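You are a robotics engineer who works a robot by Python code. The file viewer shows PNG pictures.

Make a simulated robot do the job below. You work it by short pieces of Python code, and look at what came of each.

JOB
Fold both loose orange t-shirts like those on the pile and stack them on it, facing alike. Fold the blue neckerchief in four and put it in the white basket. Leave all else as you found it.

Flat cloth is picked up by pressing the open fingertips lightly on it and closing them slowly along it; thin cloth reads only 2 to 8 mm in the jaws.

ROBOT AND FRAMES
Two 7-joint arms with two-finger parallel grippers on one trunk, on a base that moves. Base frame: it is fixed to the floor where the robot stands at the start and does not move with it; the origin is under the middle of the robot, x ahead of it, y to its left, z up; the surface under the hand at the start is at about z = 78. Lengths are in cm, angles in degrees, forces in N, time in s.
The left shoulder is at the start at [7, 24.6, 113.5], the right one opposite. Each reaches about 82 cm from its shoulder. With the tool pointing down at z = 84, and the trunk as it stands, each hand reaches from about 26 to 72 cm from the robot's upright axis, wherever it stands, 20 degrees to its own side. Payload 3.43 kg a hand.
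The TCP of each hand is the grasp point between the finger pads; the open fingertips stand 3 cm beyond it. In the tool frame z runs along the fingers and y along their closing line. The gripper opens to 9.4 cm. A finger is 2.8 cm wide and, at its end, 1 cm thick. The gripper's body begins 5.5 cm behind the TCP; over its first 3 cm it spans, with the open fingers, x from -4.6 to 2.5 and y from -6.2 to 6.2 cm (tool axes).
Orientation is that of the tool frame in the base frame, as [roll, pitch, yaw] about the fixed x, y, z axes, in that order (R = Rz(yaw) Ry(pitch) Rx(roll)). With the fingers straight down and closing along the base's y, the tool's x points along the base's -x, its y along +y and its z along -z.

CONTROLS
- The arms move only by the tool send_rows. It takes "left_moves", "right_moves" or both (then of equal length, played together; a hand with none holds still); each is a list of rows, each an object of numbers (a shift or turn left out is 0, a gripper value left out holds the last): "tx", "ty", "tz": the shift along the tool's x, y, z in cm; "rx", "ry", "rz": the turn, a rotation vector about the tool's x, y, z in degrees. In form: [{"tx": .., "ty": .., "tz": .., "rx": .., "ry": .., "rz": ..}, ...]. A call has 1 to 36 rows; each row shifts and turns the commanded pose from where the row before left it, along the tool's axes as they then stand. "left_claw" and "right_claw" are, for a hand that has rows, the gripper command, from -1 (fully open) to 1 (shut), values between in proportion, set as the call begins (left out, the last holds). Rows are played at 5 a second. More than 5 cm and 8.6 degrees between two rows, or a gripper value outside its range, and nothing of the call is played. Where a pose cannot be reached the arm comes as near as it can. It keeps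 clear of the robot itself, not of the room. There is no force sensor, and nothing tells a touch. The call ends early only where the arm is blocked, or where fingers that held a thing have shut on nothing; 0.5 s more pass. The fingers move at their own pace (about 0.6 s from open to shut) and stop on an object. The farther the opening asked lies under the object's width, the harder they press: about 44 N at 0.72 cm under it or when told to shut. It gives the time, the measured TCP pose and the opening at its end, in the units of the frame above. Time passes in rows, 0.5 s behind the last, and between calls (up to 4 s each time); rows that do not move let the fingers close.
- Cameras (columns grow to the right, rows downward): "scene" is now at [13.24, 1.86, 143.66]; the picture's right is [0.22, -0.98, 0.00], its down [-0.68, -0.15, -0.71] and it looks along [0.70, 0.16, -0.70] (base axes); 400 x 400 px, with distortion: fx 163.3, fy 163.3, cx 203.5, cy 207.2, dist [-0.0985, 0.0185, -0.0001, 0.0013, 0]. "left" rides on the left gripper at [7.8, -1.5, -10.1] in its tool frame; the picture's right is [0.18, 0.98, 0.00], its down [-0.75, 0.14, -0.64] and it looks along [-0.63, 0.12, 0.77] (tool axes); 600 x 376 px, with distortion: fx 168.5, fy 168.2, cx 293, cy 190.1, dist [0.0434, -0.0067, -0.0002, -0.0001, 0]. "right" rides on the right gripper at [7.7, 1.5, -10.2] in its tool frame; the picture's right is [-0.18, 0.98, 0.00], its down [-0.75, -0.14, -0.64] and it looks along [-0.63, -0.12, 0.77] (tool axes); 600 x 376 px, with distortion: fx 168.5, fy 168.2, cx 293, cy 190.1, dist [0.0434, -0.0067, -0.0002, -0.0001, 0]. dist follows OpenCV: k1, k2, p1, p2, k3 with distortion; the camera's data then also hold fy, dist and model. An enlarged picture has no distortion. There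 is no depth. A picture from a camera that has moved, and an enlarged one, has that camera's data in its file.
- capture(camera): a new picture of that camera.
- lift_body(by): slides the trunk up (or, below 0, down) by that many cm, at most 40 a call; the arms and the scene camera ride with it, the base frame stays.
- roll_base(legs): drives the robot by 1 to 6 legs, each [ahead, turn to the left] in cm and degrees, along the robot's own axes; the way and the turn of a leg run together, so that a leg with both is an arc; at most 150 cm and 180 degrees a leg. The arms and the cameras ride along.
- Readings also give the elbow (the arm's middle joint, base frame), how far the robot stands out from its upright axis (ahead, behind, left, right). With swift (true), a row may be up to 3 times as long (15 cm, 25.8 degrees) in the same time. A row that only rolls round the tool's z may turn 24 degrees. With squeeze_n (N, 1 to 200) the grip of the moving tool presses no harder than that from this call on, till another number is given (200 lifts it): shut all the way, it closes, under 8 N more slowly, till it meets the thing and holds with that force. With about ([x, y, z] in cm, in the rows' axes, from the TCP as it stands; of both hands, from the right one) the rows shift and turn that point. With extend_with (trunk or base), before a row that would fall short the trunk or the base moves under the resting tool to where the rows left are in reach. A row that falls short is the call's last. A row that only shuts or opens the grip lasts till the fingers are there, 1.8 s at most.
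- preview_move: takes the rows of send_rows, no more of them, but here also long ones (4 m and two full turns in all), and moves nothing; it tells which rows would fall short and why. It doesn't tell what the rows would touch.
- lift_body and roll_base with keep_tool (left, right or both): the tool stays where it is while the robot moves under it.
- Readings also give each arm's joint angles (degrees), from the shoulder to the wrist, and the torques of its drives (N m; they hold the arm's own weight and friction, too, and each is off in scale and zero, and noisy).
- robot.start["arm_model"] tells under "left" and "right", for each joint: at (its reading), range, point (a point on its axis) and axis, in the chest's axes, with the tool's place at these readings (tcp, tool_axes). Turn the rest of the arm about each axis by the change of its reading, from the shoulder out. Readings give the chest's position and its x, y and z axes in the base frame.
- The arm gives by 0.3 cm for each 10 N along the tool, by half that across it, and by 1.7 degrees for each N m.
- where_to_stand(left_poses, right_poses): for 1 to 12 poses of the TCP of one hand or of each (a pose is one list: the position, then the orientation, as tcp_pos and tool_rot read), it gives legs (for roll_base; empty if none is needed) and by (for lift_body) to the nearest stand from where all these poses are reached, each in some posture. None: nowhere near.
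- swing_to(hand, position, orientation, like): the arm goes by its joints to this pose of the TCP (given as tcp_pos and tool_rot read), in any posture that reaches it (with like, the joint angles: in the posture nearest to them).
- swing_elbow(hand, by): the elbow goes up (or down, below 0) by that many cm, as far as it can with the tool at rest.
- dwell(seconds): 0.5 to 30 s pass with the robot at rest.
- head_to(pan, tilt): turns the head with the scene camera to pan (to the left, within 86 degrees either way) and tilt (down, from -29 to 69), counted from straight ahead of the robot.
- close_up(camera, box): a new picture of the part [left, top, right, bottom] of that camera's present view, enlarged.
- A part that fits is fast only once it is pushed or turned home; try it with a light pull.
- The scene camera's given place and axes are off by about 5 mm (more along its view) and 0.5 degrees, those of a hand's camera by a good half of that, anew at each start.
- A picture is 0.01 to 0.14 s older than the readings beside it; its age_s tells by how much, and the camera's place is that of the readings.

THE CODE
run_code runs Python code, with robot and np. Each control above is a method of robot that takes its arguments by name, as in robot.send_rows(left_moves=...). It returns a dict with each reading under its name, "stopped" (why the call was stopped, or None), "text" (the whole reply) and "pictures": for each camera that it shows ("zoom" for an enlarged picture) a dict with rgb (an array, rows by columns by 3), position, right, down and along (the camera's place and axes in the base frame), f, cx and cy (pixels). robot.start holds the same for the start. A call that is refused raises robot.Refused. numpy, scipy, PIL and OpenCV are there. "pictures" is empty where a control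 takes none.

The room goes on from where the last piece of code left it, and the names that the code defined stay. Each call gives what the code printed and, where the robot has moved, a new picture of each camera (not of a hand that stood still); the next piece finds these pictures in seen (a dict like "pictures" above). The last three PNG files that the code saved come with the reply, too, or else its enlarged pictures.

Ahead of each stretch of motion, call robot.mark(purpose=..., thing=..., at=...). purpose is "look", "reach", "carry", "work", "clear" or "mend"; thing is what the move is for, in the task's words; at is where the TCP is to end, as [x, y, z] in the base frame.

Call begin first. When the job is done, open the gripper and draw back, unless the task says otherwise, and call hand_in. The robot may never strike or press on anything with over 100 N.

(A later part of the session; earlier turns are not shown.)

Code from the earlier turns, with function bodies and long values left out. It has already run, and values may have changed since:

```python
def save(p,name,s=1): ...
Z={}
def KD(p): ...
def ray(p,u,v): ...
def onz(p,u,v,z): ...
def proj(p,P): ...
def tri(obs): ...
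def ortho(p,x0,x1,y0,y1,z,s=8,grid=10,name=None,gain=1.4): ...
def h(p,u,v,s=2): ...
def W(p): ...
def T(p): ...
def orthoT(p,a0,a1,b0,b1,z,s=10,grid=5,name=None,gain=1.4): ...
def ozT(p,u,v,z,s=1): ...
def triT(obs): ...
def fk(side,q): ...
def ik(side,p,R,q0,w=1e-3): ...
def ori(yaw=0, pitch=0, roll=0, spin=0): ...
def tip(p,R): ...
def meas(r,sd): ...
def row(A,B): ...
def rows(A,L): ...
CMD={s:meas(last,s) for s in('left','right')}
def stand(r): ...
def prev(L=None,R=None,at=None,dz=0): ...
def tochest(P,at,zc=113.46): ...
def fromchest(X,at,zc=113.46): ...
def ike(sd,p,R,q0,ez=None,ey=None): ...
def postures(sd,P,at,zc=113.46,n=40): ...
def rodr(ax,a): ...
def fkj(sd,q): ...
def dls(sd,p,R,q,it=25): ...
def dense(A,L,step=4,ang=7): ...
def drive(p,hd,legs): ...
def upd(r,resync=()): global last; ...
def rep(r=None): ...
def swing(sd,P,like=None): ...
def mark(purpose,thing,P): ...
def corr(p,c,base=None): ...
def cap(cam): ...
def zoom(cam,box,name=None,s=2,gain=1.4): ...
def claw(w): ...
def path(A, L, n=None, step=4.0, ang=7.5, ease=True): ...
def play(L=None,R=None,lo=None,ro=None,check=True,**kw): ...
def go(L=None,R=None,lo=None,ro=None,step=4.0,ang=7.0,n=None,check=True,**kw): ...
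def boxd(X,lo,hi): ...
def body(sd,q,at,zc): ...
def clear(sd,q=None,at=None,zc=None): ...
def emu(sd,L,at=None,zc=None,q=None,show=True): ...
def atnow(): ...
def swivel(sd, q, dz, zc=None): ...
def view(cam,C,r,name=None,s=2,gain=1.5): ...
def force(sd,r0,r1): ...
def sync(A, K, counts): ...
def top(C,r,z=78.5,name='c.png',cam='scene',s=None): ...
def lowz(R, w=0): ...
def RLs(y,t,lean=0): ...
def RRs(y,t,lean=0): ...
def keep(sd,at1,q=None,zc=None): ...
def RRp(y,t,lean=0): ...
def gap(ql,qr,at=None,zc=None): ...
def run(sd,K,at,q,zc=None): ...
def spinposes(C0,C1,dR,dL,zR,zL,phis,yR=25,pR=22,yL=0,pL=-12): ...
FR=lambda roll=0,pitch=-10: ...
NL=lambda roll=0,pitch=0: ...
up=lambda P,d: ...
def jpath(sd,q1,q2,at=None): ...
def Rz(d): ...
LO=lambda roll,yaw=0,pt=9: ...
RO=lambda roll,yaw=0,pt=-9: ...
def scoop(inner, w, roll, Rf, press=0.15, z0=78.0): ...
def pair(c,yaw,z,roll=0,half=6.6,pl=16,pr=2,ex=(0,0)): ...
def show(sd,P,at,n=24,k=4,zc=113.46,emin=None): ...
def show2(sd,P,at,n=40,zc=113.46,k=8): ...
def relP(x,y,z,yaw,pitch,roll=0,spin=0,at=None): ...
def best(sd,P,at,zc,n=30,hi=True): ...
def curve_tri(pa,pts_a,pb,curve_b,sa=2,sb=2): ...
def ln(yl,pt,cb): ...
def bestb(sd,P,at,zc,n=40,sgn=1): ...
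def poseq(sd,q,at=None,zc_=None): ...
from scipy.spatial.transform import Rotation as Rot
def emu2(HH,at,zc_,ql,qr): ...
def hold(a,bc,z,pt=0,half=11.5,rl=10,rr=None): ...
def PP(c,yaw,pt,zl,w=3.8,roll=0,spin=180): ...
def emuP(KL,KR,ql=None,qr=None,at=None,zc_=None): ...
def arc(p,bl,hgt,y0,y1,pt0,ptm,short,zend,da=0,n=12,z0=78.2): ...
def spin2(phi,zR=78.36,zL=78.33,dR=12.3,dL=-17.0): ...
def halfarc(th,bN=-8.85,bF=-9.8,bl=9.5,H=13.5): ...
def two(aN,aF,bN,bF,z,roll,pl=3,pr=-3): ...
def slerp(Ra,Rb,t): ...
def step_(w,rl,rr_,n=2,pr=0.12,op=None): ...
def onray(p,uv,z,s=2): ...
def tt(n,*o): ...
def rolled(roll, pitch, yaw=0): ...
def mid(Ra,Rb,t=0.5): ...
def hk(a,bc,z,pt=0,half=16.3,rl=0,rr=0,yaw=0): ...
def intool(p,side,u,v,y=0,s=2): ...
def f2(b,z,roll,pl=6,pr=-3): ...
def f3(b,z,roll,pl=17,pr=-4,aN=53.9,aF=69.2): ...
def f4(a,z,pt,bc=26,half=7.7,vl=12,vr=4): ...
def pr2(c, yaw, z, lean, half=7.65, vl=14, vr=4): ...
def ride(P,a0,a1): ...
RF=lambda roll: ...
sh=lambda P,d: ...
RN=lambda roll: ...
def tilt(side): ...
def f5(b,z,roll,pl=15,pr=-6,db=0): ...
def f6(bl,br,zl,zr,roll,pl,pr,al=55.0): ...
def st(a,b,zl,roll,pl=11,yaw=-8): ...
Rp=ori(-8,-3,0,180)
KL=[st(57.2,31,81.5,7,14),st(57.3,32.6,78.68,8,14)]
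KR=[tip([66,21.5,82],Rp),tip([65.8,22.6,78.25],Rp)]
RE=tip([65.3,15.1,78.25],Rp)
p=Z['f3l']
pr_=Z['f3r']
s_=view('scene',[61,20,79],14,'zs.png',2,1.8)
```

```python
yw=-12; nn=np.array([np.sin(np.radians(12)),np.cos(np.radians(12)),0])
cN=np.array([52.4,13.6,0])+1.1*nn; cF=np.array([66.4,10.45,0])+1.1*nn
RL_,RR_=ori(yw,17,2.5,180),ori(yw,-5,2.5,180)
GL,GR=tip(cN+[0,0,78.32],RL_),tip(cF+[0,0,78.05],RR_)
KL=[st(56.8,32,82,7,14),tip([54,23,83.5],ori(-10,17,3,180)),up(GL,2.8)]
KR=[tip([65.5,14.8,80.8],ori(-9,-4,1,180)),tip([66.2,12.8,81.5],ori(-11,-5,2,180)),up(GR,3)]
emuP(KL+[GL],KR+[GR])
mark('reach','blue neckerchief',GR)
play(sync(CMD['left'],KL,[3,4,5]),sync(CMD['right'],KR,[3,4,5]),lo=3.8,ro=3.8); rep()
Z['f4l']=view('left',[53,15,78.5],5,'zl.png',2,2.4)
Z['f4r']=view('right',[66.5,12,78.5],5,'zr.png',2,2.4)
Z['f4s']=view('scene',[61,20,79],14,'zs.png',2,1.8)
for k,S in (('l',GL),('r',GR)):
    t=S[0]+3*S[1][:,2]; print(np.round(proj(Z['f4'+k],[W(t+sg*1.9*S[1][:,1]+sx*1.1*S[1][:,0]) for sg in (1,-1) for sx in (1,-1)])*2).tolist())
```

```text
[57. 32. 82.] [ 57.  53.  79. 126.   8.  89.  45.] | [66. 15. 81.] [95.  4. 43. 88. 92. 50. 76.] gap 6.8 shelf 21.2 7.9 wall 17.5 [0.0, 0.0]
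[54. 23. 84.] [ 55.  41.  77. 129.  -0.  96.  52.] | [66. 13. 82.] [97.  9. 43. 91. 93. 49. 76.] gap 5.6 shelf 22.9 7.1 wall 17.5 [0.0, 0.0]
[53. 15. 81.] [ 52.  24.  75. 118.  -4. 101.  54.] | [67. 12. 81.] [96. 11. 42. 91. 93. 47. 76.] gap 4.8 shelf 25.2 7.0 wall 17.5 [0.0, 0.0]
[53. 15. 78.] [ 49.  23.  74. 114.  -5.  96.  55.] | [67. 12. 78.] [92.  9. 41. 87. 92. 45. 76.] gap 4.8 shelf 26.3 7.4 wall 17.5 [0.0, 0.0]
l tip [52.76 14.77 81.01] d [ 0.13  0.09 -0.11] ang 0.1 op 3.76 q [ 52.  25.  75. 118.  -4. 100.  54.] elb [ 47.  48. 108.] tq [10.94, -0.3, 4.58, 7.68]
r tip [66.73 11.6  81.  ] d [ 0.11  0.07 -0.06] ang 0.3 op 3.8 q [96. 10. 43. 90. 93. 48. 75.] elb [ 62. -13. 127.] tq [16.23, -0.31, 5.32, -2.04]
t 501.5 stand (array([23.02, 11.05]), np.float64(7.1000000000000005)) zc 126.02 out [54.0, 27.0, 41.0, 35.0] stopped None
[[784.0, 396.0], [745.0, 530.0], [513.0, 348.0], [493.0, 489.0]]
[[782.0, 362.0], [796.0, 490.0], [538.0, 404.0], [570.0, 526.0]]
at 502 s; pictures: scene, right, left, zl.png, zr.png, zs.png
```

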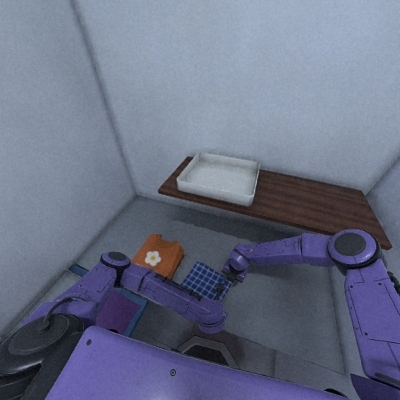

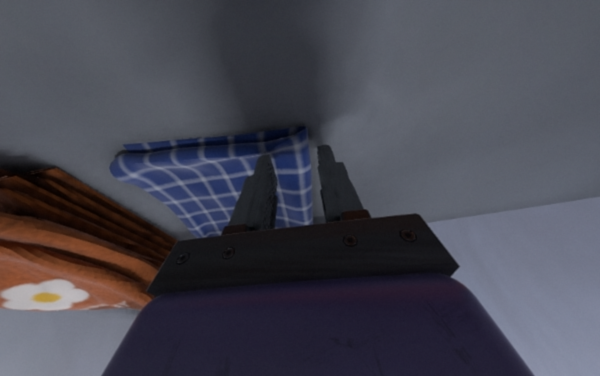

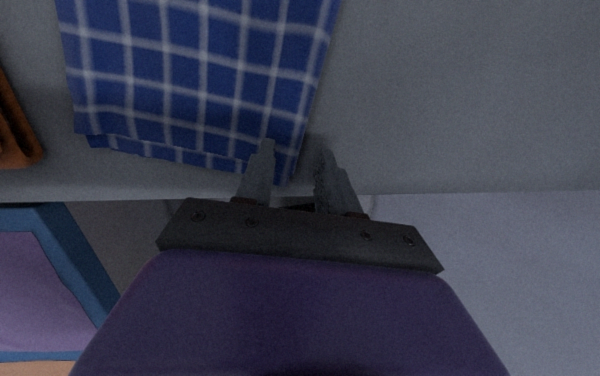

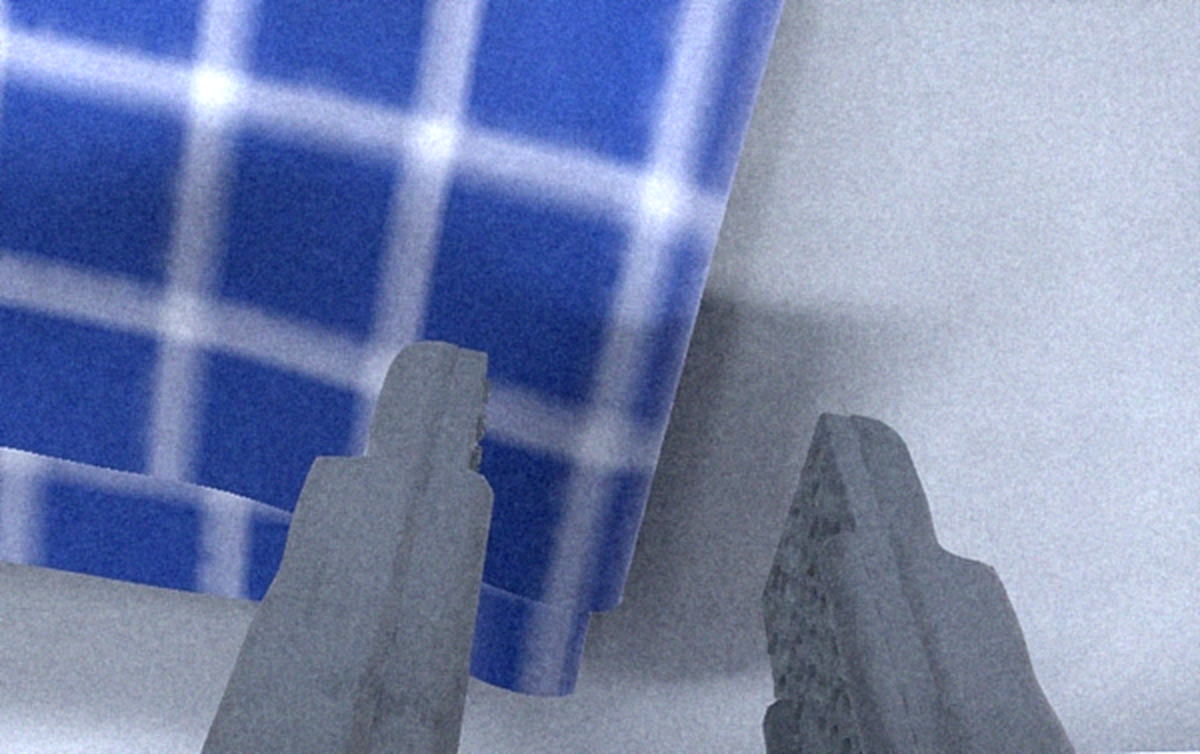

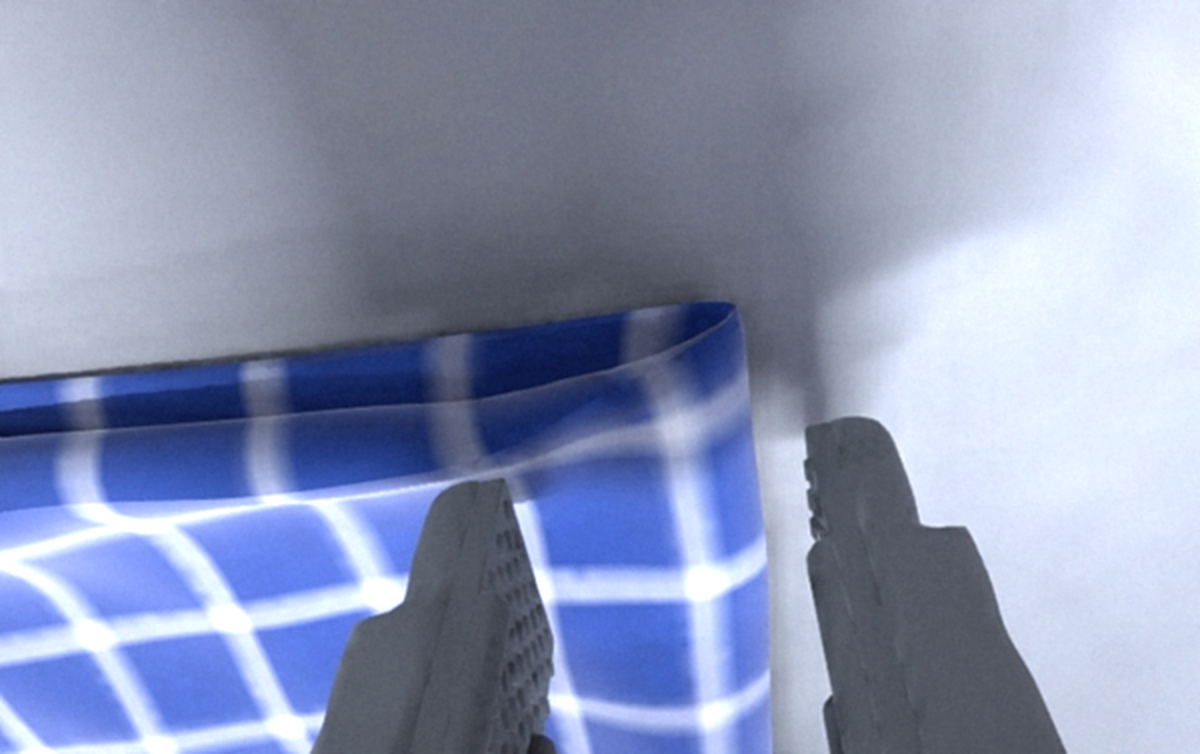

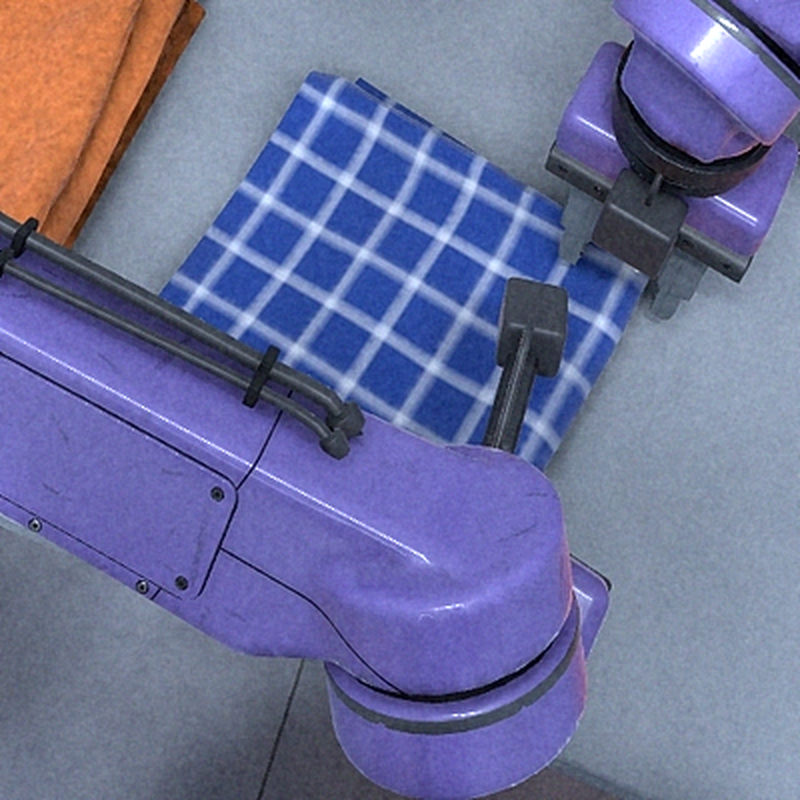

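```python
GL=sh(GL,0.95*nn); 
go([GL],[GR],n=4); rep(); print(tilt('left'),tilt('right'))
go([sh(GL,.7*nn)],[sh(GR,.7*nn)],lo=2.3,ro=2.3,n=3,squeeze_n=25)
go([sh(GL,1.6*nn-[0,0,.05])],[sh(GR,1.6*nn-[0,0,.05])],lo=0,ro=0,n=3,squeeze_n=25)
rep()
Z['f4l']=view('left',[54,17,78.5],7,'zl.png',2,2.4)
Z['f4r']=view('right',[66,14,78.5],7,'zr.png',2,2.4)
```

```text
l tip [52.8  15.57 78.57] d [-0.03 -0.04  0.25] ang 0.1 op 3.74 q [ 50.  26.  74. 116.  -4.  96.  55.] elb [ 46.  49. 108.] tq [9.45, 0.91, 2.44, 4.51]
r tip [66.66 11.58 78.19] d [0.03 0.06 0.14] ang 0.0 op 3.78 q [91.  9. 42. 86. 92. 46. 75.] elb [ 62. -12. 124.] tq [14.29, -0.87, 3.72, -1.3]
t 503.0 stand (array([23.02, 11.05]), np.float64(7.1000000000000005)) zc 126.04 out [54.0, 27.0, 41.0, 34.0] stopped None
2.49 2.49
l tip [53.18 17.04 78.63] d [ 0.01 -0.11  0.35] ang 0.5 op 1.16 q [ 50.  30.  75. 117.  -4.  93.  55.] elb [ 45.  50. 108.] tq [6.85, 2.75, 1.12, 3.51]
r tip [66.94 13.16 78.23] d [-0.03  0.07  0.23] ang 0.2 op 0.21 q [90.  6. 43. 83. 92. 48. 75.] elb [ 62. -11. 124.] tq [14.61, 0.45, 3.87, -2.16]
t 505.0 stand (array([23.02, 11.05]), np.float64(7.1000000000000005)) zc 126.03 out [54.0, 27.0, 43.0, 33.0] stopped None
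at 505 s; pictures: scene, right, left, zl.png, zr.png
```

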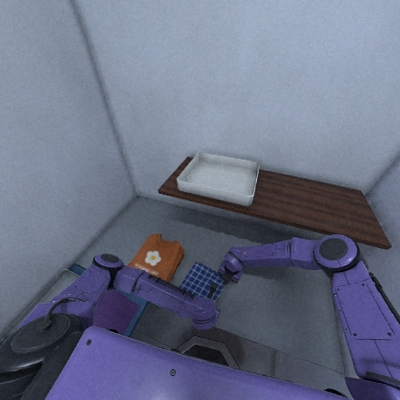

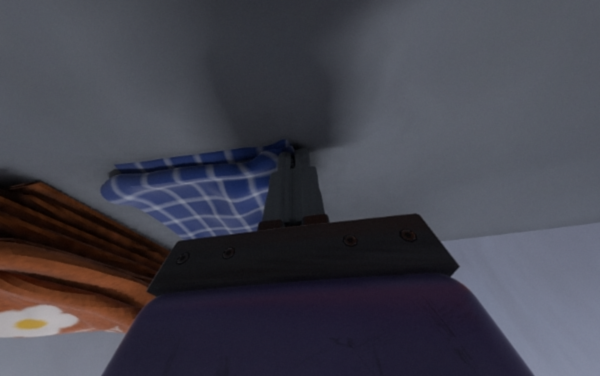

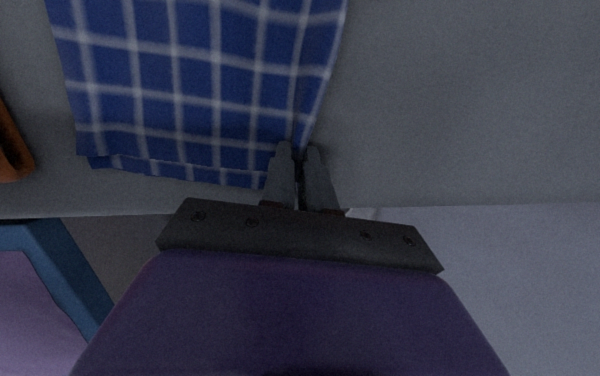

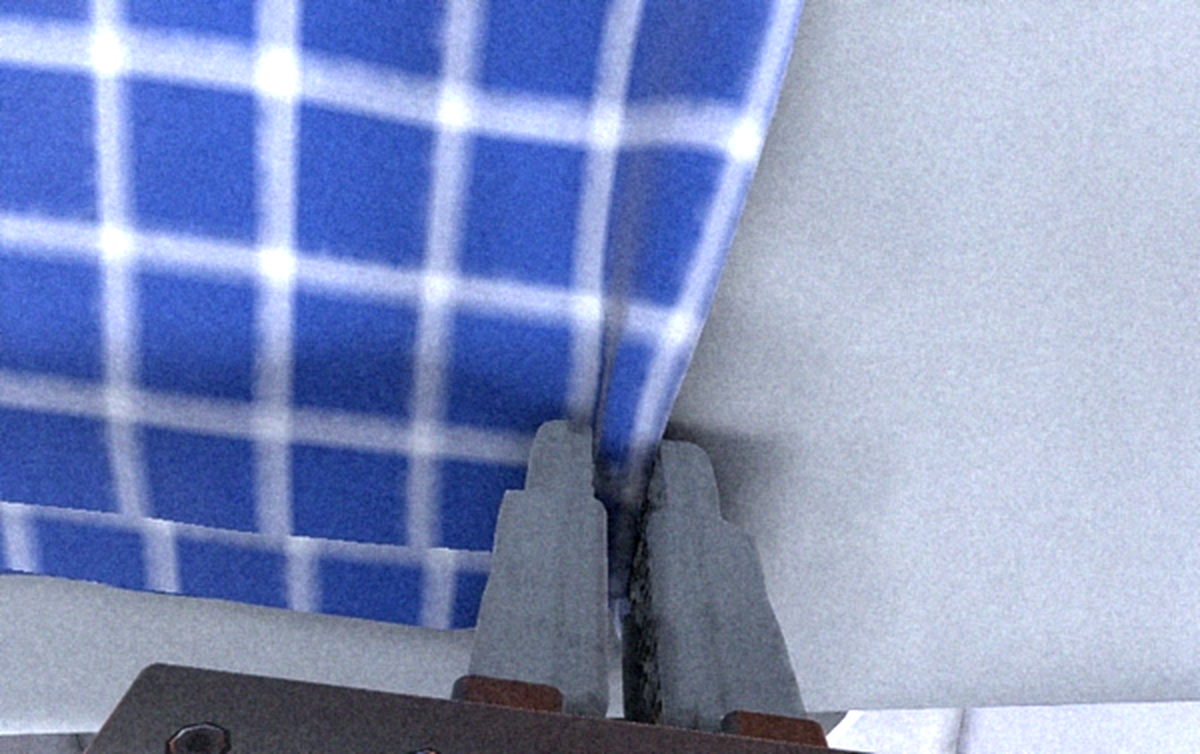

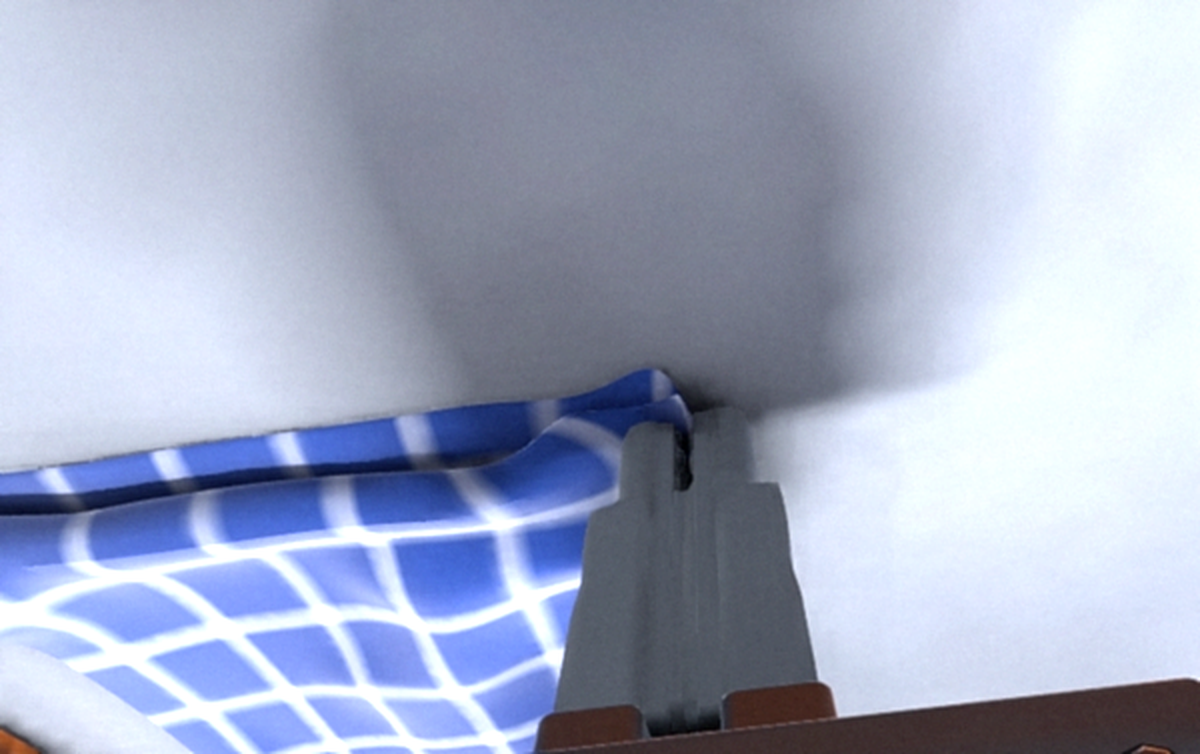

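```python
upd(robot.dwell(seconds=0.5)); rep()
Z['f4l']=view('left',[54,17,78.5],5,'zl.png',2,2.4)
```

```text
l tip [53.18 17.04 78.63] d [ 0.01 -0.11  0.35] ang 0.5 op 1.16 q [ 50.  30.  75. 117.  -4.  93.  55.] elb [ 45.  50. 108.] tq [7.6, 2.59, 0.98, 3.52]
r tip [66.92 13.19 78.23] d [-0.06  0.09  0.23] ang 0.4 op 0.17 q [90.  6. 43. 83. 92. 48. 75.] elb [ 62. -11. 124.] tq [14.58, -0.58, 3.81, -2.18]
t 505.6 stand (array([23.02, 11.05]), np.float64(7.1000000000000005)) zc 126.03 out [54.0, 27.0, 43.0, 33.0] stopped None
at 506 s; pictures: scene, zl.png
```

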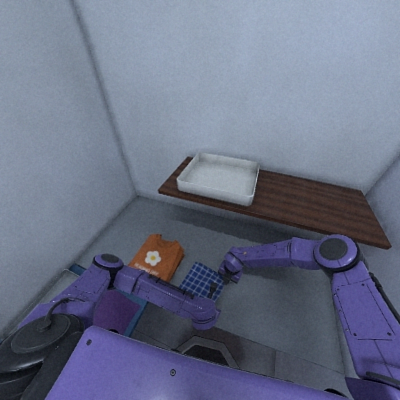

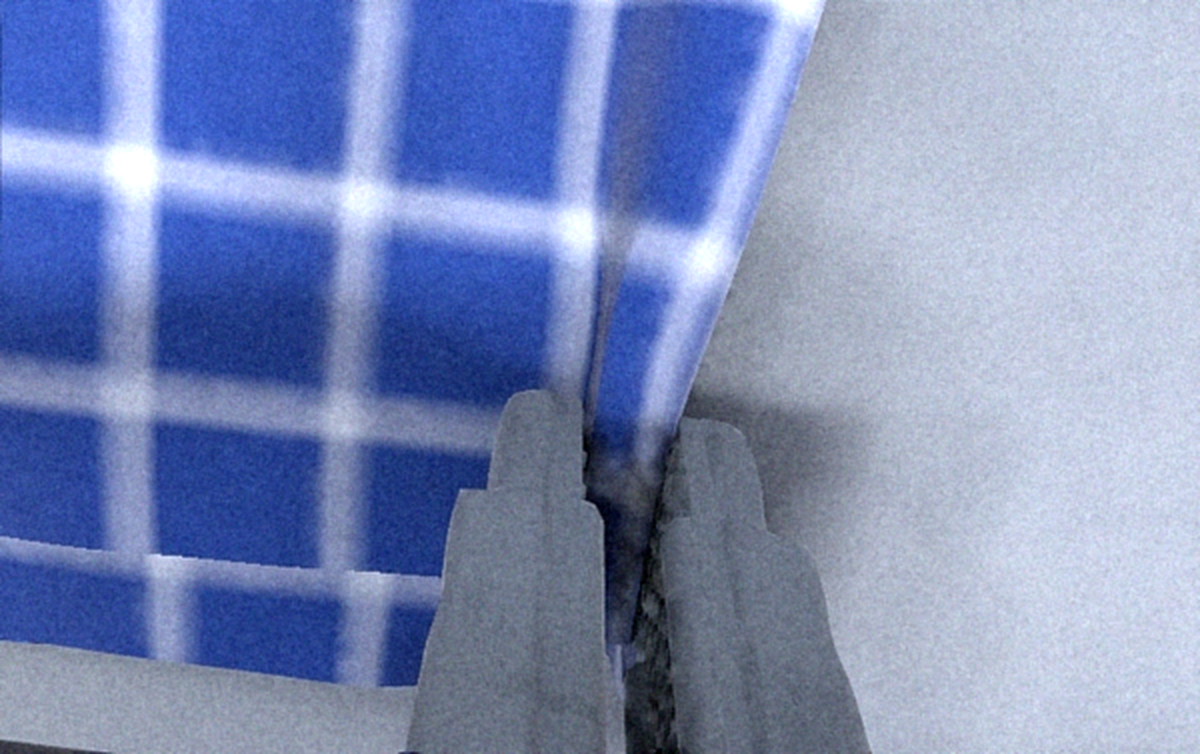

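```python
go([sh(CMD['left'],[0,0,.3])],None,lo=0,n=2,squeeze_n=40); rep()
Z['f4l']=view('left',[54,17,78.5],4,'zl.png',2,2.6)
Z['f4r']=view('right',[67,13.2,78.8],2.5,'zr.png',2,2.8)
Z['f4s']=view('scene',[64,14,79],7,'zs.png',2,2)
```

```text
l tip [53.22 17.15 78.67] d [ 0.05 -0.    0.09] ang 0.5 op 1.04 q [ 50.  30.  75. 117.  -4.  93.  55.] elb [ 45.  50. 108.] tq [9.35, 1.0, 3.3, 5.86]
r tip [66.94 13.18 78.23] d [-0.02  0.09  0.23] ang 0.1 op 0.19 q [90.  6. 43. 83. 93. 48. 74.] elb [ 62. -11. 124.] tq [14.22, 0.2, 3.61, -3.11]
t 506.6 stand (array([23.02, 11.05]), np.float64(7.1000000000000005)) zc 126.02 out [54.0, 27.0, 43.0, 33.0] stopped None
at 507 s; pictures: scene, zl.png, zr.png, zs.png
```

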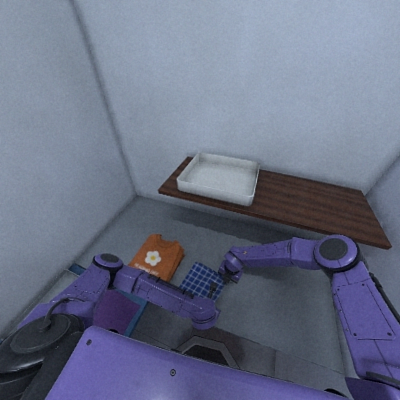

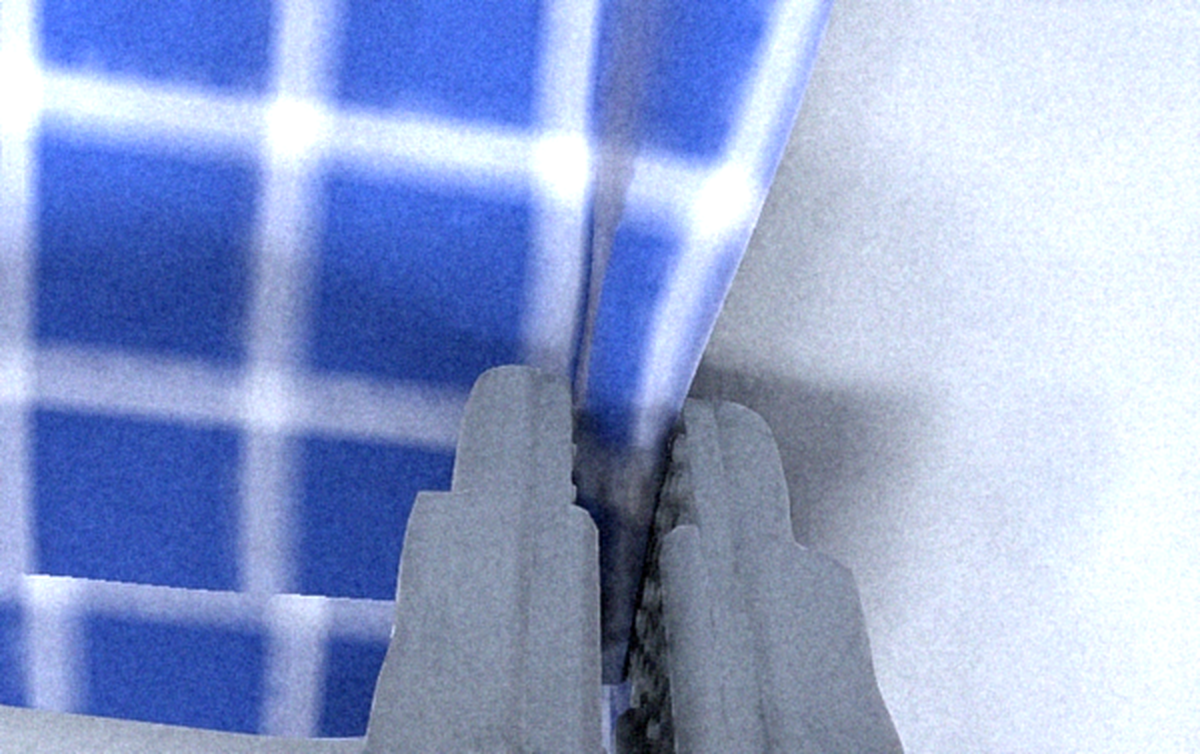

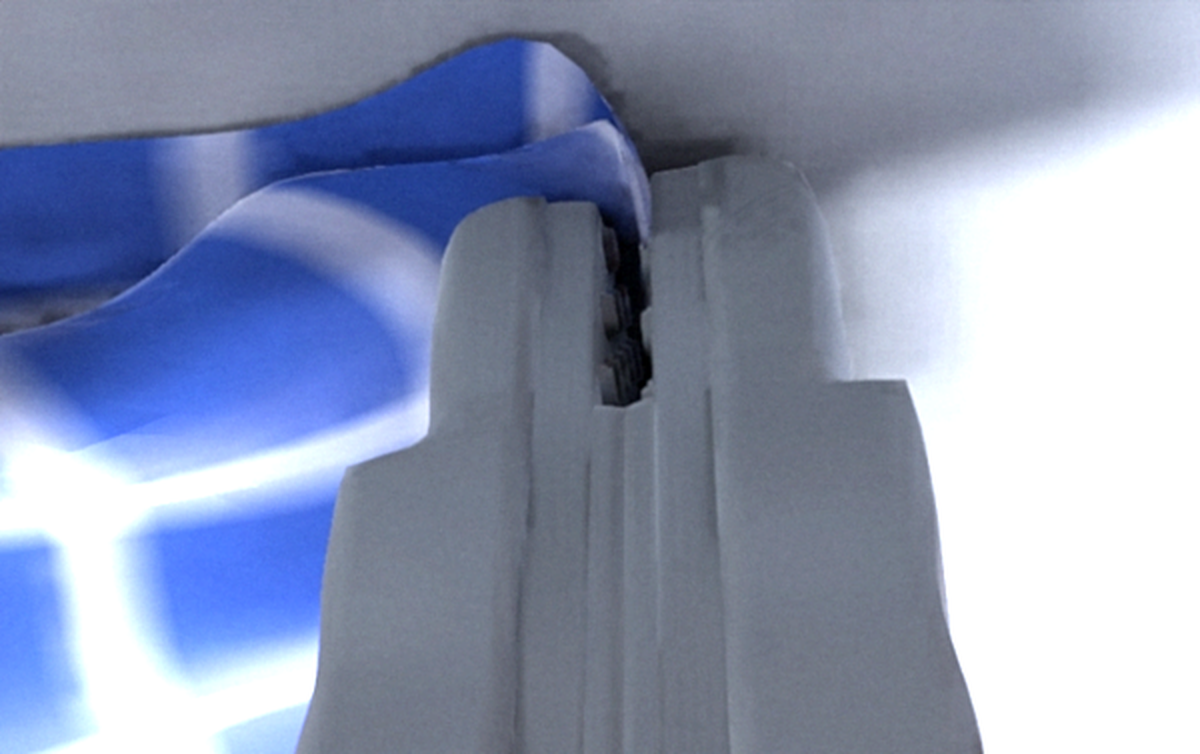

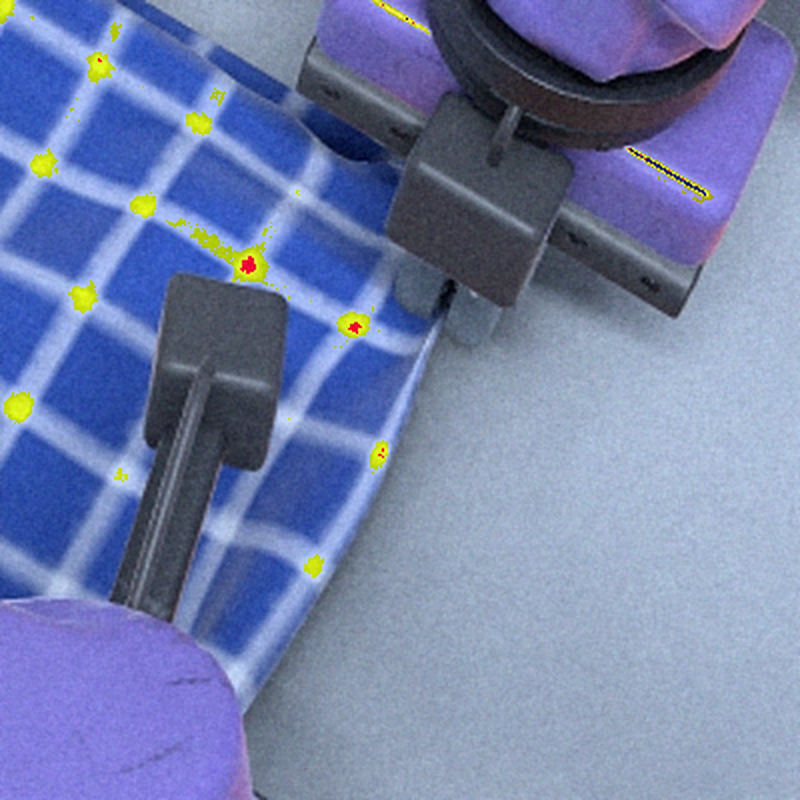

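```python
P0L,P0R=sh(CMD['left'],[0,0,.05]),sh(CMD['right'],[0,0,.25])
tL,tR=P0L[0]+3*P0L[1][:,2],P0R[0]+3*P0R[1][:,2]; c0=(tL+tR)/2
yaw0=np.degrees(np.arctan2(*(tR-tL)[[1,0]])); print(c0,yaw0,np.linalg.norm(tR-tL))
def rig(c,yaw,lean=0):
    Q=Rot.from_euler('y',-lean,degrees=True).as_matrix()@Rot.from_euler('z',yaw-yaw0,degrees=True).as_matrix()
    return [(np.array(c,float)+Q@(P[0]-c0),Q@P[1]) for P in (P0L,P0R)]
HH=[rig([60.6,16.5,84.5],-20),rig([62,16.5,93],-48,2),rig([64,16.5,101],-78,6),rig([65,20,119],-90,14),rig([69,25,137],-90,25),rig([82,26,138.5],-90,33),rig([93,26,130],-90,40),rig([100.7,26,120],-90,45)]
emuP([x[0] for x in HH],[x[1] for x in HH])
mark('carry','blue neckerchief',HH[-1][1])
go([HH[0][0]],[HH[0][1]],n=5); rep()
Z['f5l']=view('left',[55,21,82],9,'zl.png',2,2.2)
Z['f5r']=view('right',[66,18,82],9,'zr.png',2,2.2)
Z['f5s']=view('scene',[61,20,80],13,'zs.png',2,1.8)
```

```text
[60.06 15.13 78.44] -16.464724455034474 14.397418602466201
[54. 19. 85.] [ 57.  34.  77. 127.   2.  98.  49.] | [67. 14. 84.] [99.  9. 45. 91. 94. 52. 78.] gap 4.9 shelf 22.4 6.0 wall 17.5 [0.0, 0.0]
[57. 22. 93.] [ 70.  48.  82. 136.  24.  87.  18.] | [67. 11. 93.] [114.  18.  45. 108.  93.  52. 111.] gap 4.9 shelf 16.8 5.7 wall 13.7 [0.0, 0.0]
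[ 62.  24. 101.] [ 83.  53.  89. 131.  51.  81. -25.] | [ 66.   9. 101.] [130.  24.  46. 121.  90.  55. 146.] gap 4.9 shelf 11.0 6.7 wall 10.5 [0.0, 0.0]
[ 65.  27. 119.] [102.  57. 101. 125.  71.  97. -53.] | [ 65.  13. 119.] [149.  24.  59. 118. 102.  74. 147.] gap 4.9 shelf 14.7 15.0 wall 9.8 [0.0, 0.0]
[ 69.  32. 137.] [120.  53. 106. 103.  72. 111. -74.] | [ 69.  18. 137.] [158.  12.  64.  88. 104.  93. 127.] gap 4.9 shelf 29.0 29.4 wall 15.4 [0.0, 0.0]
[ 82.  33. 139.] [116.  40. 103.  80.  68.  99. -83.] | [ 82.  19. 138.] [147.   4.  59.  65.  98.  87. 117.] gap 4.9 shelf 25.0 25.5 wall 17.5 [0.0, 0.0]
[ 93.  33. 130.] [103.  33. 103.  69.  65.  78. -83.] | [ 93.  19. 130.] [132.   0.  54.  57.  92.  70. 123.] gap 4.9 shelf 14.8 15.4 wall 17.5 [0.0, 0.0]
[101.  33. 120.] [ 91.  24. 105.  54.  65.  60. -87.] | [101.  19. 120.] [115.  -5.  50.  44.  87.  56. 128.] gap 4.9 shelf 3.9 4.5 wall 17.5 [0.0, 0.0]
l tip [53.94 19.07 84.62] d [ 0.09  0.12 -0.07] ang 0.1 op 0.97 q [ 57.  36.  77. 128.   2.  98.  48.] elb [ 46.  53. 112.] tq [11.35, 0.6, 4.62, 7.41]
r tip [67.42 14.11 84.3 ] d [ 0.06  0.07 -0.01] ang 0.1 op 0.19 q [98.  9. 46. 90. 94. 53. 78.] elb [ 62. -12. 128.] tq [16.68, 0.94, 5.74, -2.65]
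t 508.1 stand (array([23.02, 11.05]), np.float64(7.1000000000000005)) zc 125.9 out [55.0, 27.0, 46.0, 34.0] stopped None
at 508 s; pictures: scene, right, left, zl.png, zr.png, zs.png
```

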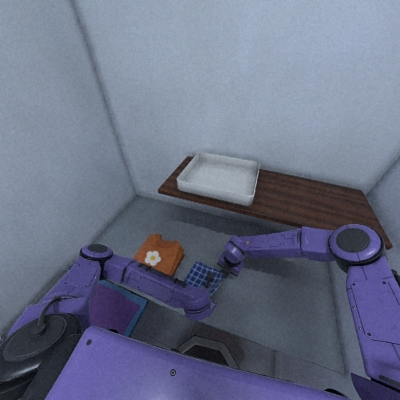

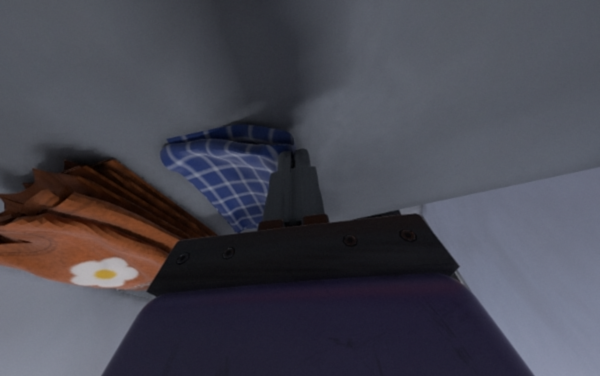

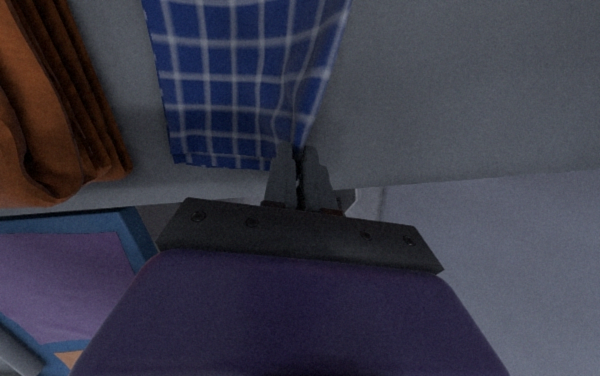

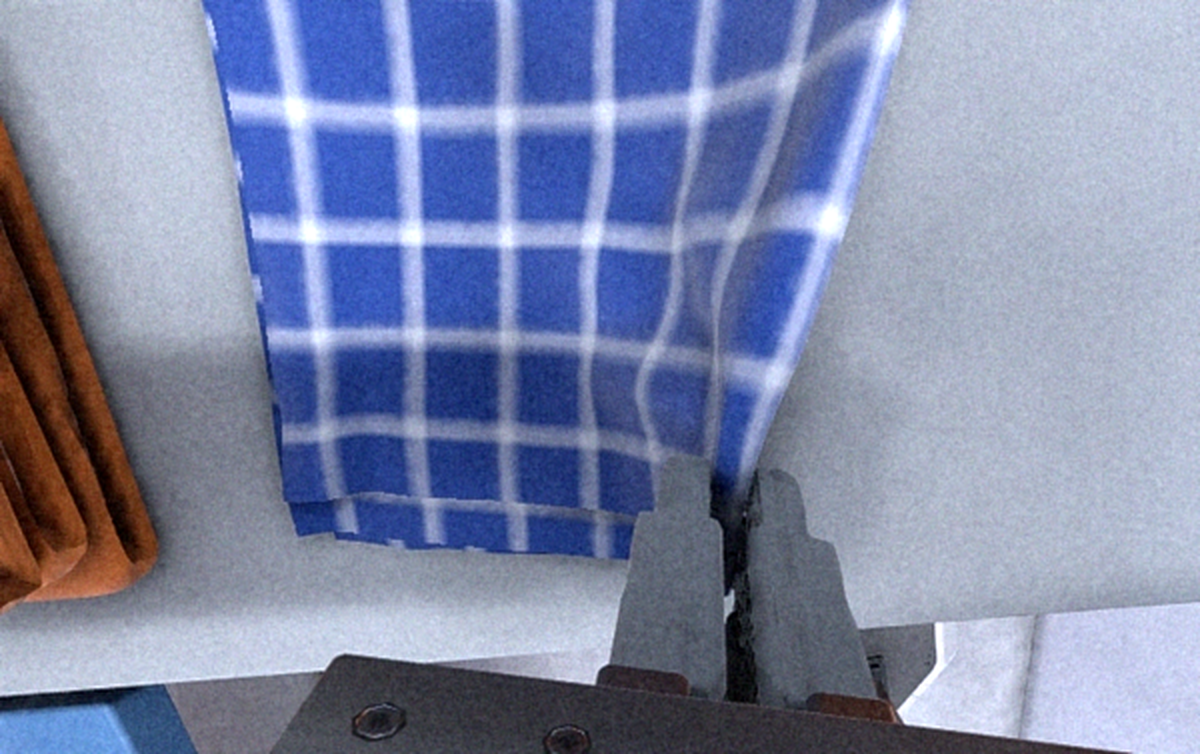

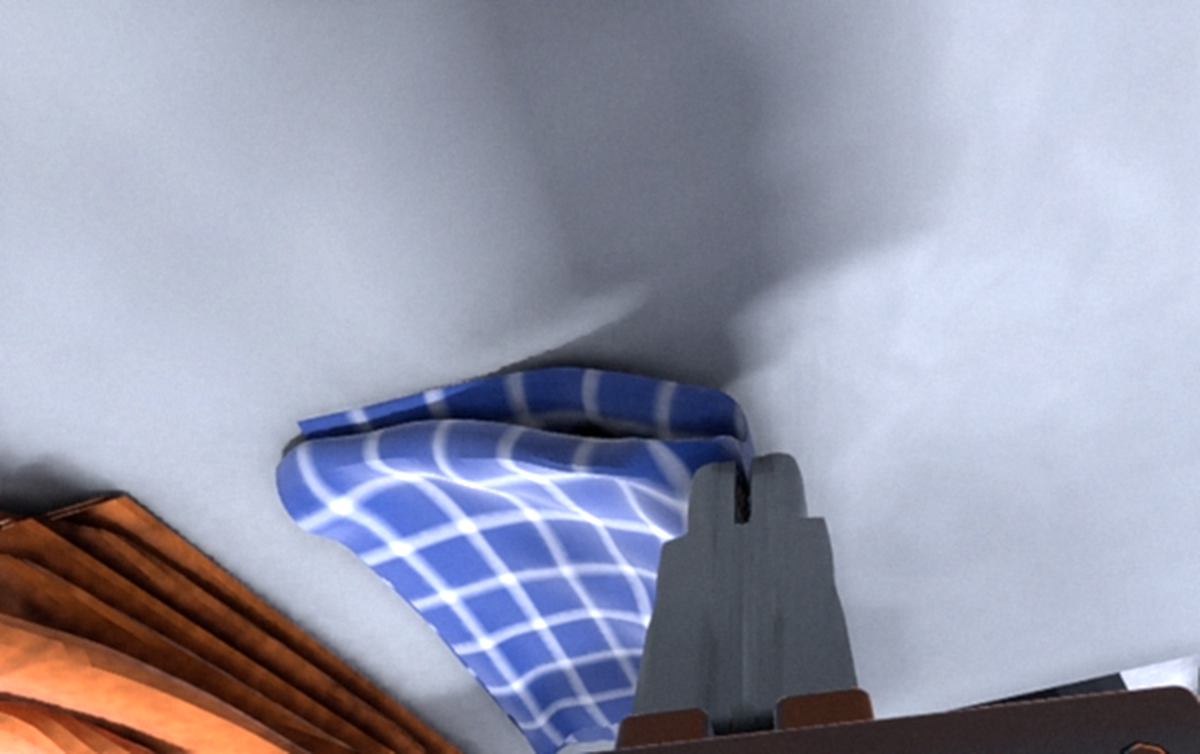

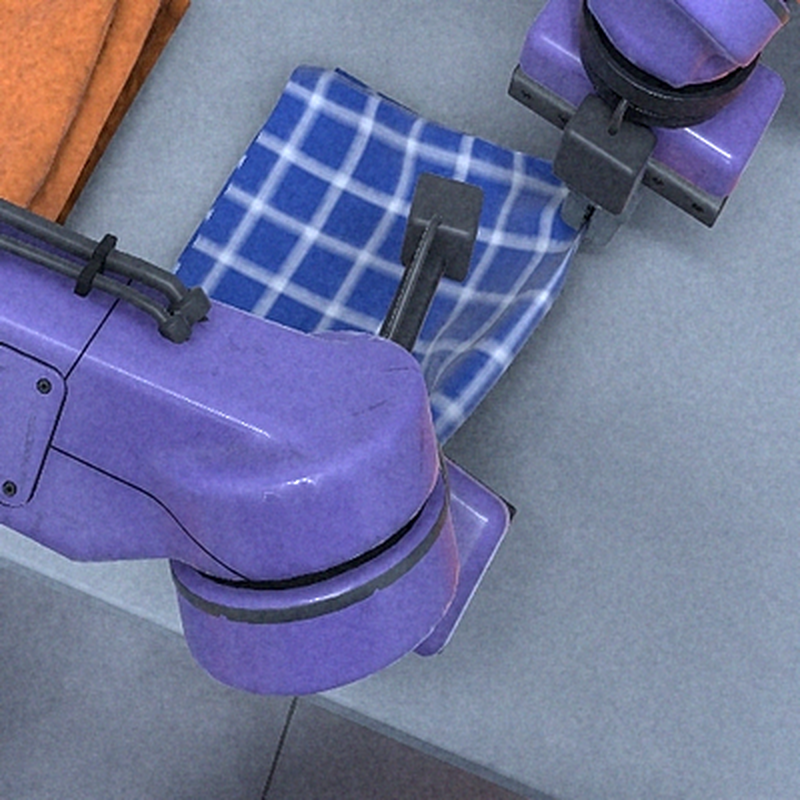

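```python
e0=(tR-tL)/np.linalg.norm(tR-tL); P0L=sh(P0L,-0.2*e0); P0R=sh(P0R,0.2*e0)
HH=[rig([61.5,16.5,93],-40,2),rig([63.5,16.5,101],-72,6),rig([64,20,118],-88,13),rig([66.5,24.5,134],-90,22),rig([72,26,141],-90,28)]
KL=[x[0] for x in HH]; KR=[x[1] for x in HH]
emuP(KL,KR)
cn=[6,7,7,6,5]
play(sync(CMD['left'],KL,cn),sync(CMD['right'],KR,cn)); rep()
Z['f6s']=view('scene',[80,26,128],18,'zs.png',2,1.5)
Z['f6l']=cap('left'); Z['f6r']=cap('right')
save(np.clip(Z['f6l']['rgb']*1.5,0,255).astype(np.uint8),'zl.png',2)
save(np.clip(Z['f6r']['rgb']*1.5,0,255).astype(np.uint8),'zr.png',2)
```

```text
[56. 21. 93.] [ 68.  45.  82. 138.  18.  93.  27.] | [67. 12. 93.] [113.  18.  47. 106.  93.  54. 101.] gap 5.3 shelf 17.8 5.1 wall 14.0 [0.0, 0.0]
[ 61.  24. 101.] [ 81.  54.  90. 134.  47.  83. -17.] | [ 66.   9. 101.] [129.  25.  47. 120.  91.  56. 139.] gap 5.3 shelf 12.8 6.6 wall 10.2 [0.0, 0.0]
[ 64.  27. 118.] [100.  59. 103. 128.  70.  97. -50.] | [ 64.  13. 118.] [148.  25.  60. 119. 101.  74. 146.] gap 5.3 shelf 14.8 14.6 wall 9.5 [0.0, 0.0]
[ 66.  32. 134.] [117.  56. 108. 110.  73. 112. -70.] | [ 67.  17. 134.] [157.  16.  66.  96. 104.  91. 132.] gap 5.3 shelf 27.3 27.8 wall 13.8 [0.0, 0.0]
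[ 72.  33. 141.] [122.  48. 106.  93.  69. 113. -81.] | [ 72.  19. 141.] [157.   8.  63.  76. 102.  96. 119.] gap 5.3 shelf 31.0 31.4 wall 17.5 [0.0, 0.0]
l tip [ 72.08  33.42 141.07] d [ 0.19  0.04 -0.1 ] ang 0.5 op 0.91 q [123.  49. 105.  92.  71. 113. -82.] elb [ 42.  58. 138.] tq [15.57, -0.08, 5.75, -2.76]
r tip [ 72.2   18.73 140.82] d [ 0.11  0.14 -0.01] ang 0.3 op 0.19 q [155.   7.  65.  75. 100.  98. 120.] elb [ 46. -12. 152.] tq [11.38, 6.03, 2.11, -7.37]
t 514.8 stand (array([23.02, 11.05]), np.float64(7.1000000000000005)) zc 125.92 out [53.0, 27.0, 52.0, 33.0] stopped None
at 517 s; pictures: scene, right, left, zs.png, zl.png, zr.png
```

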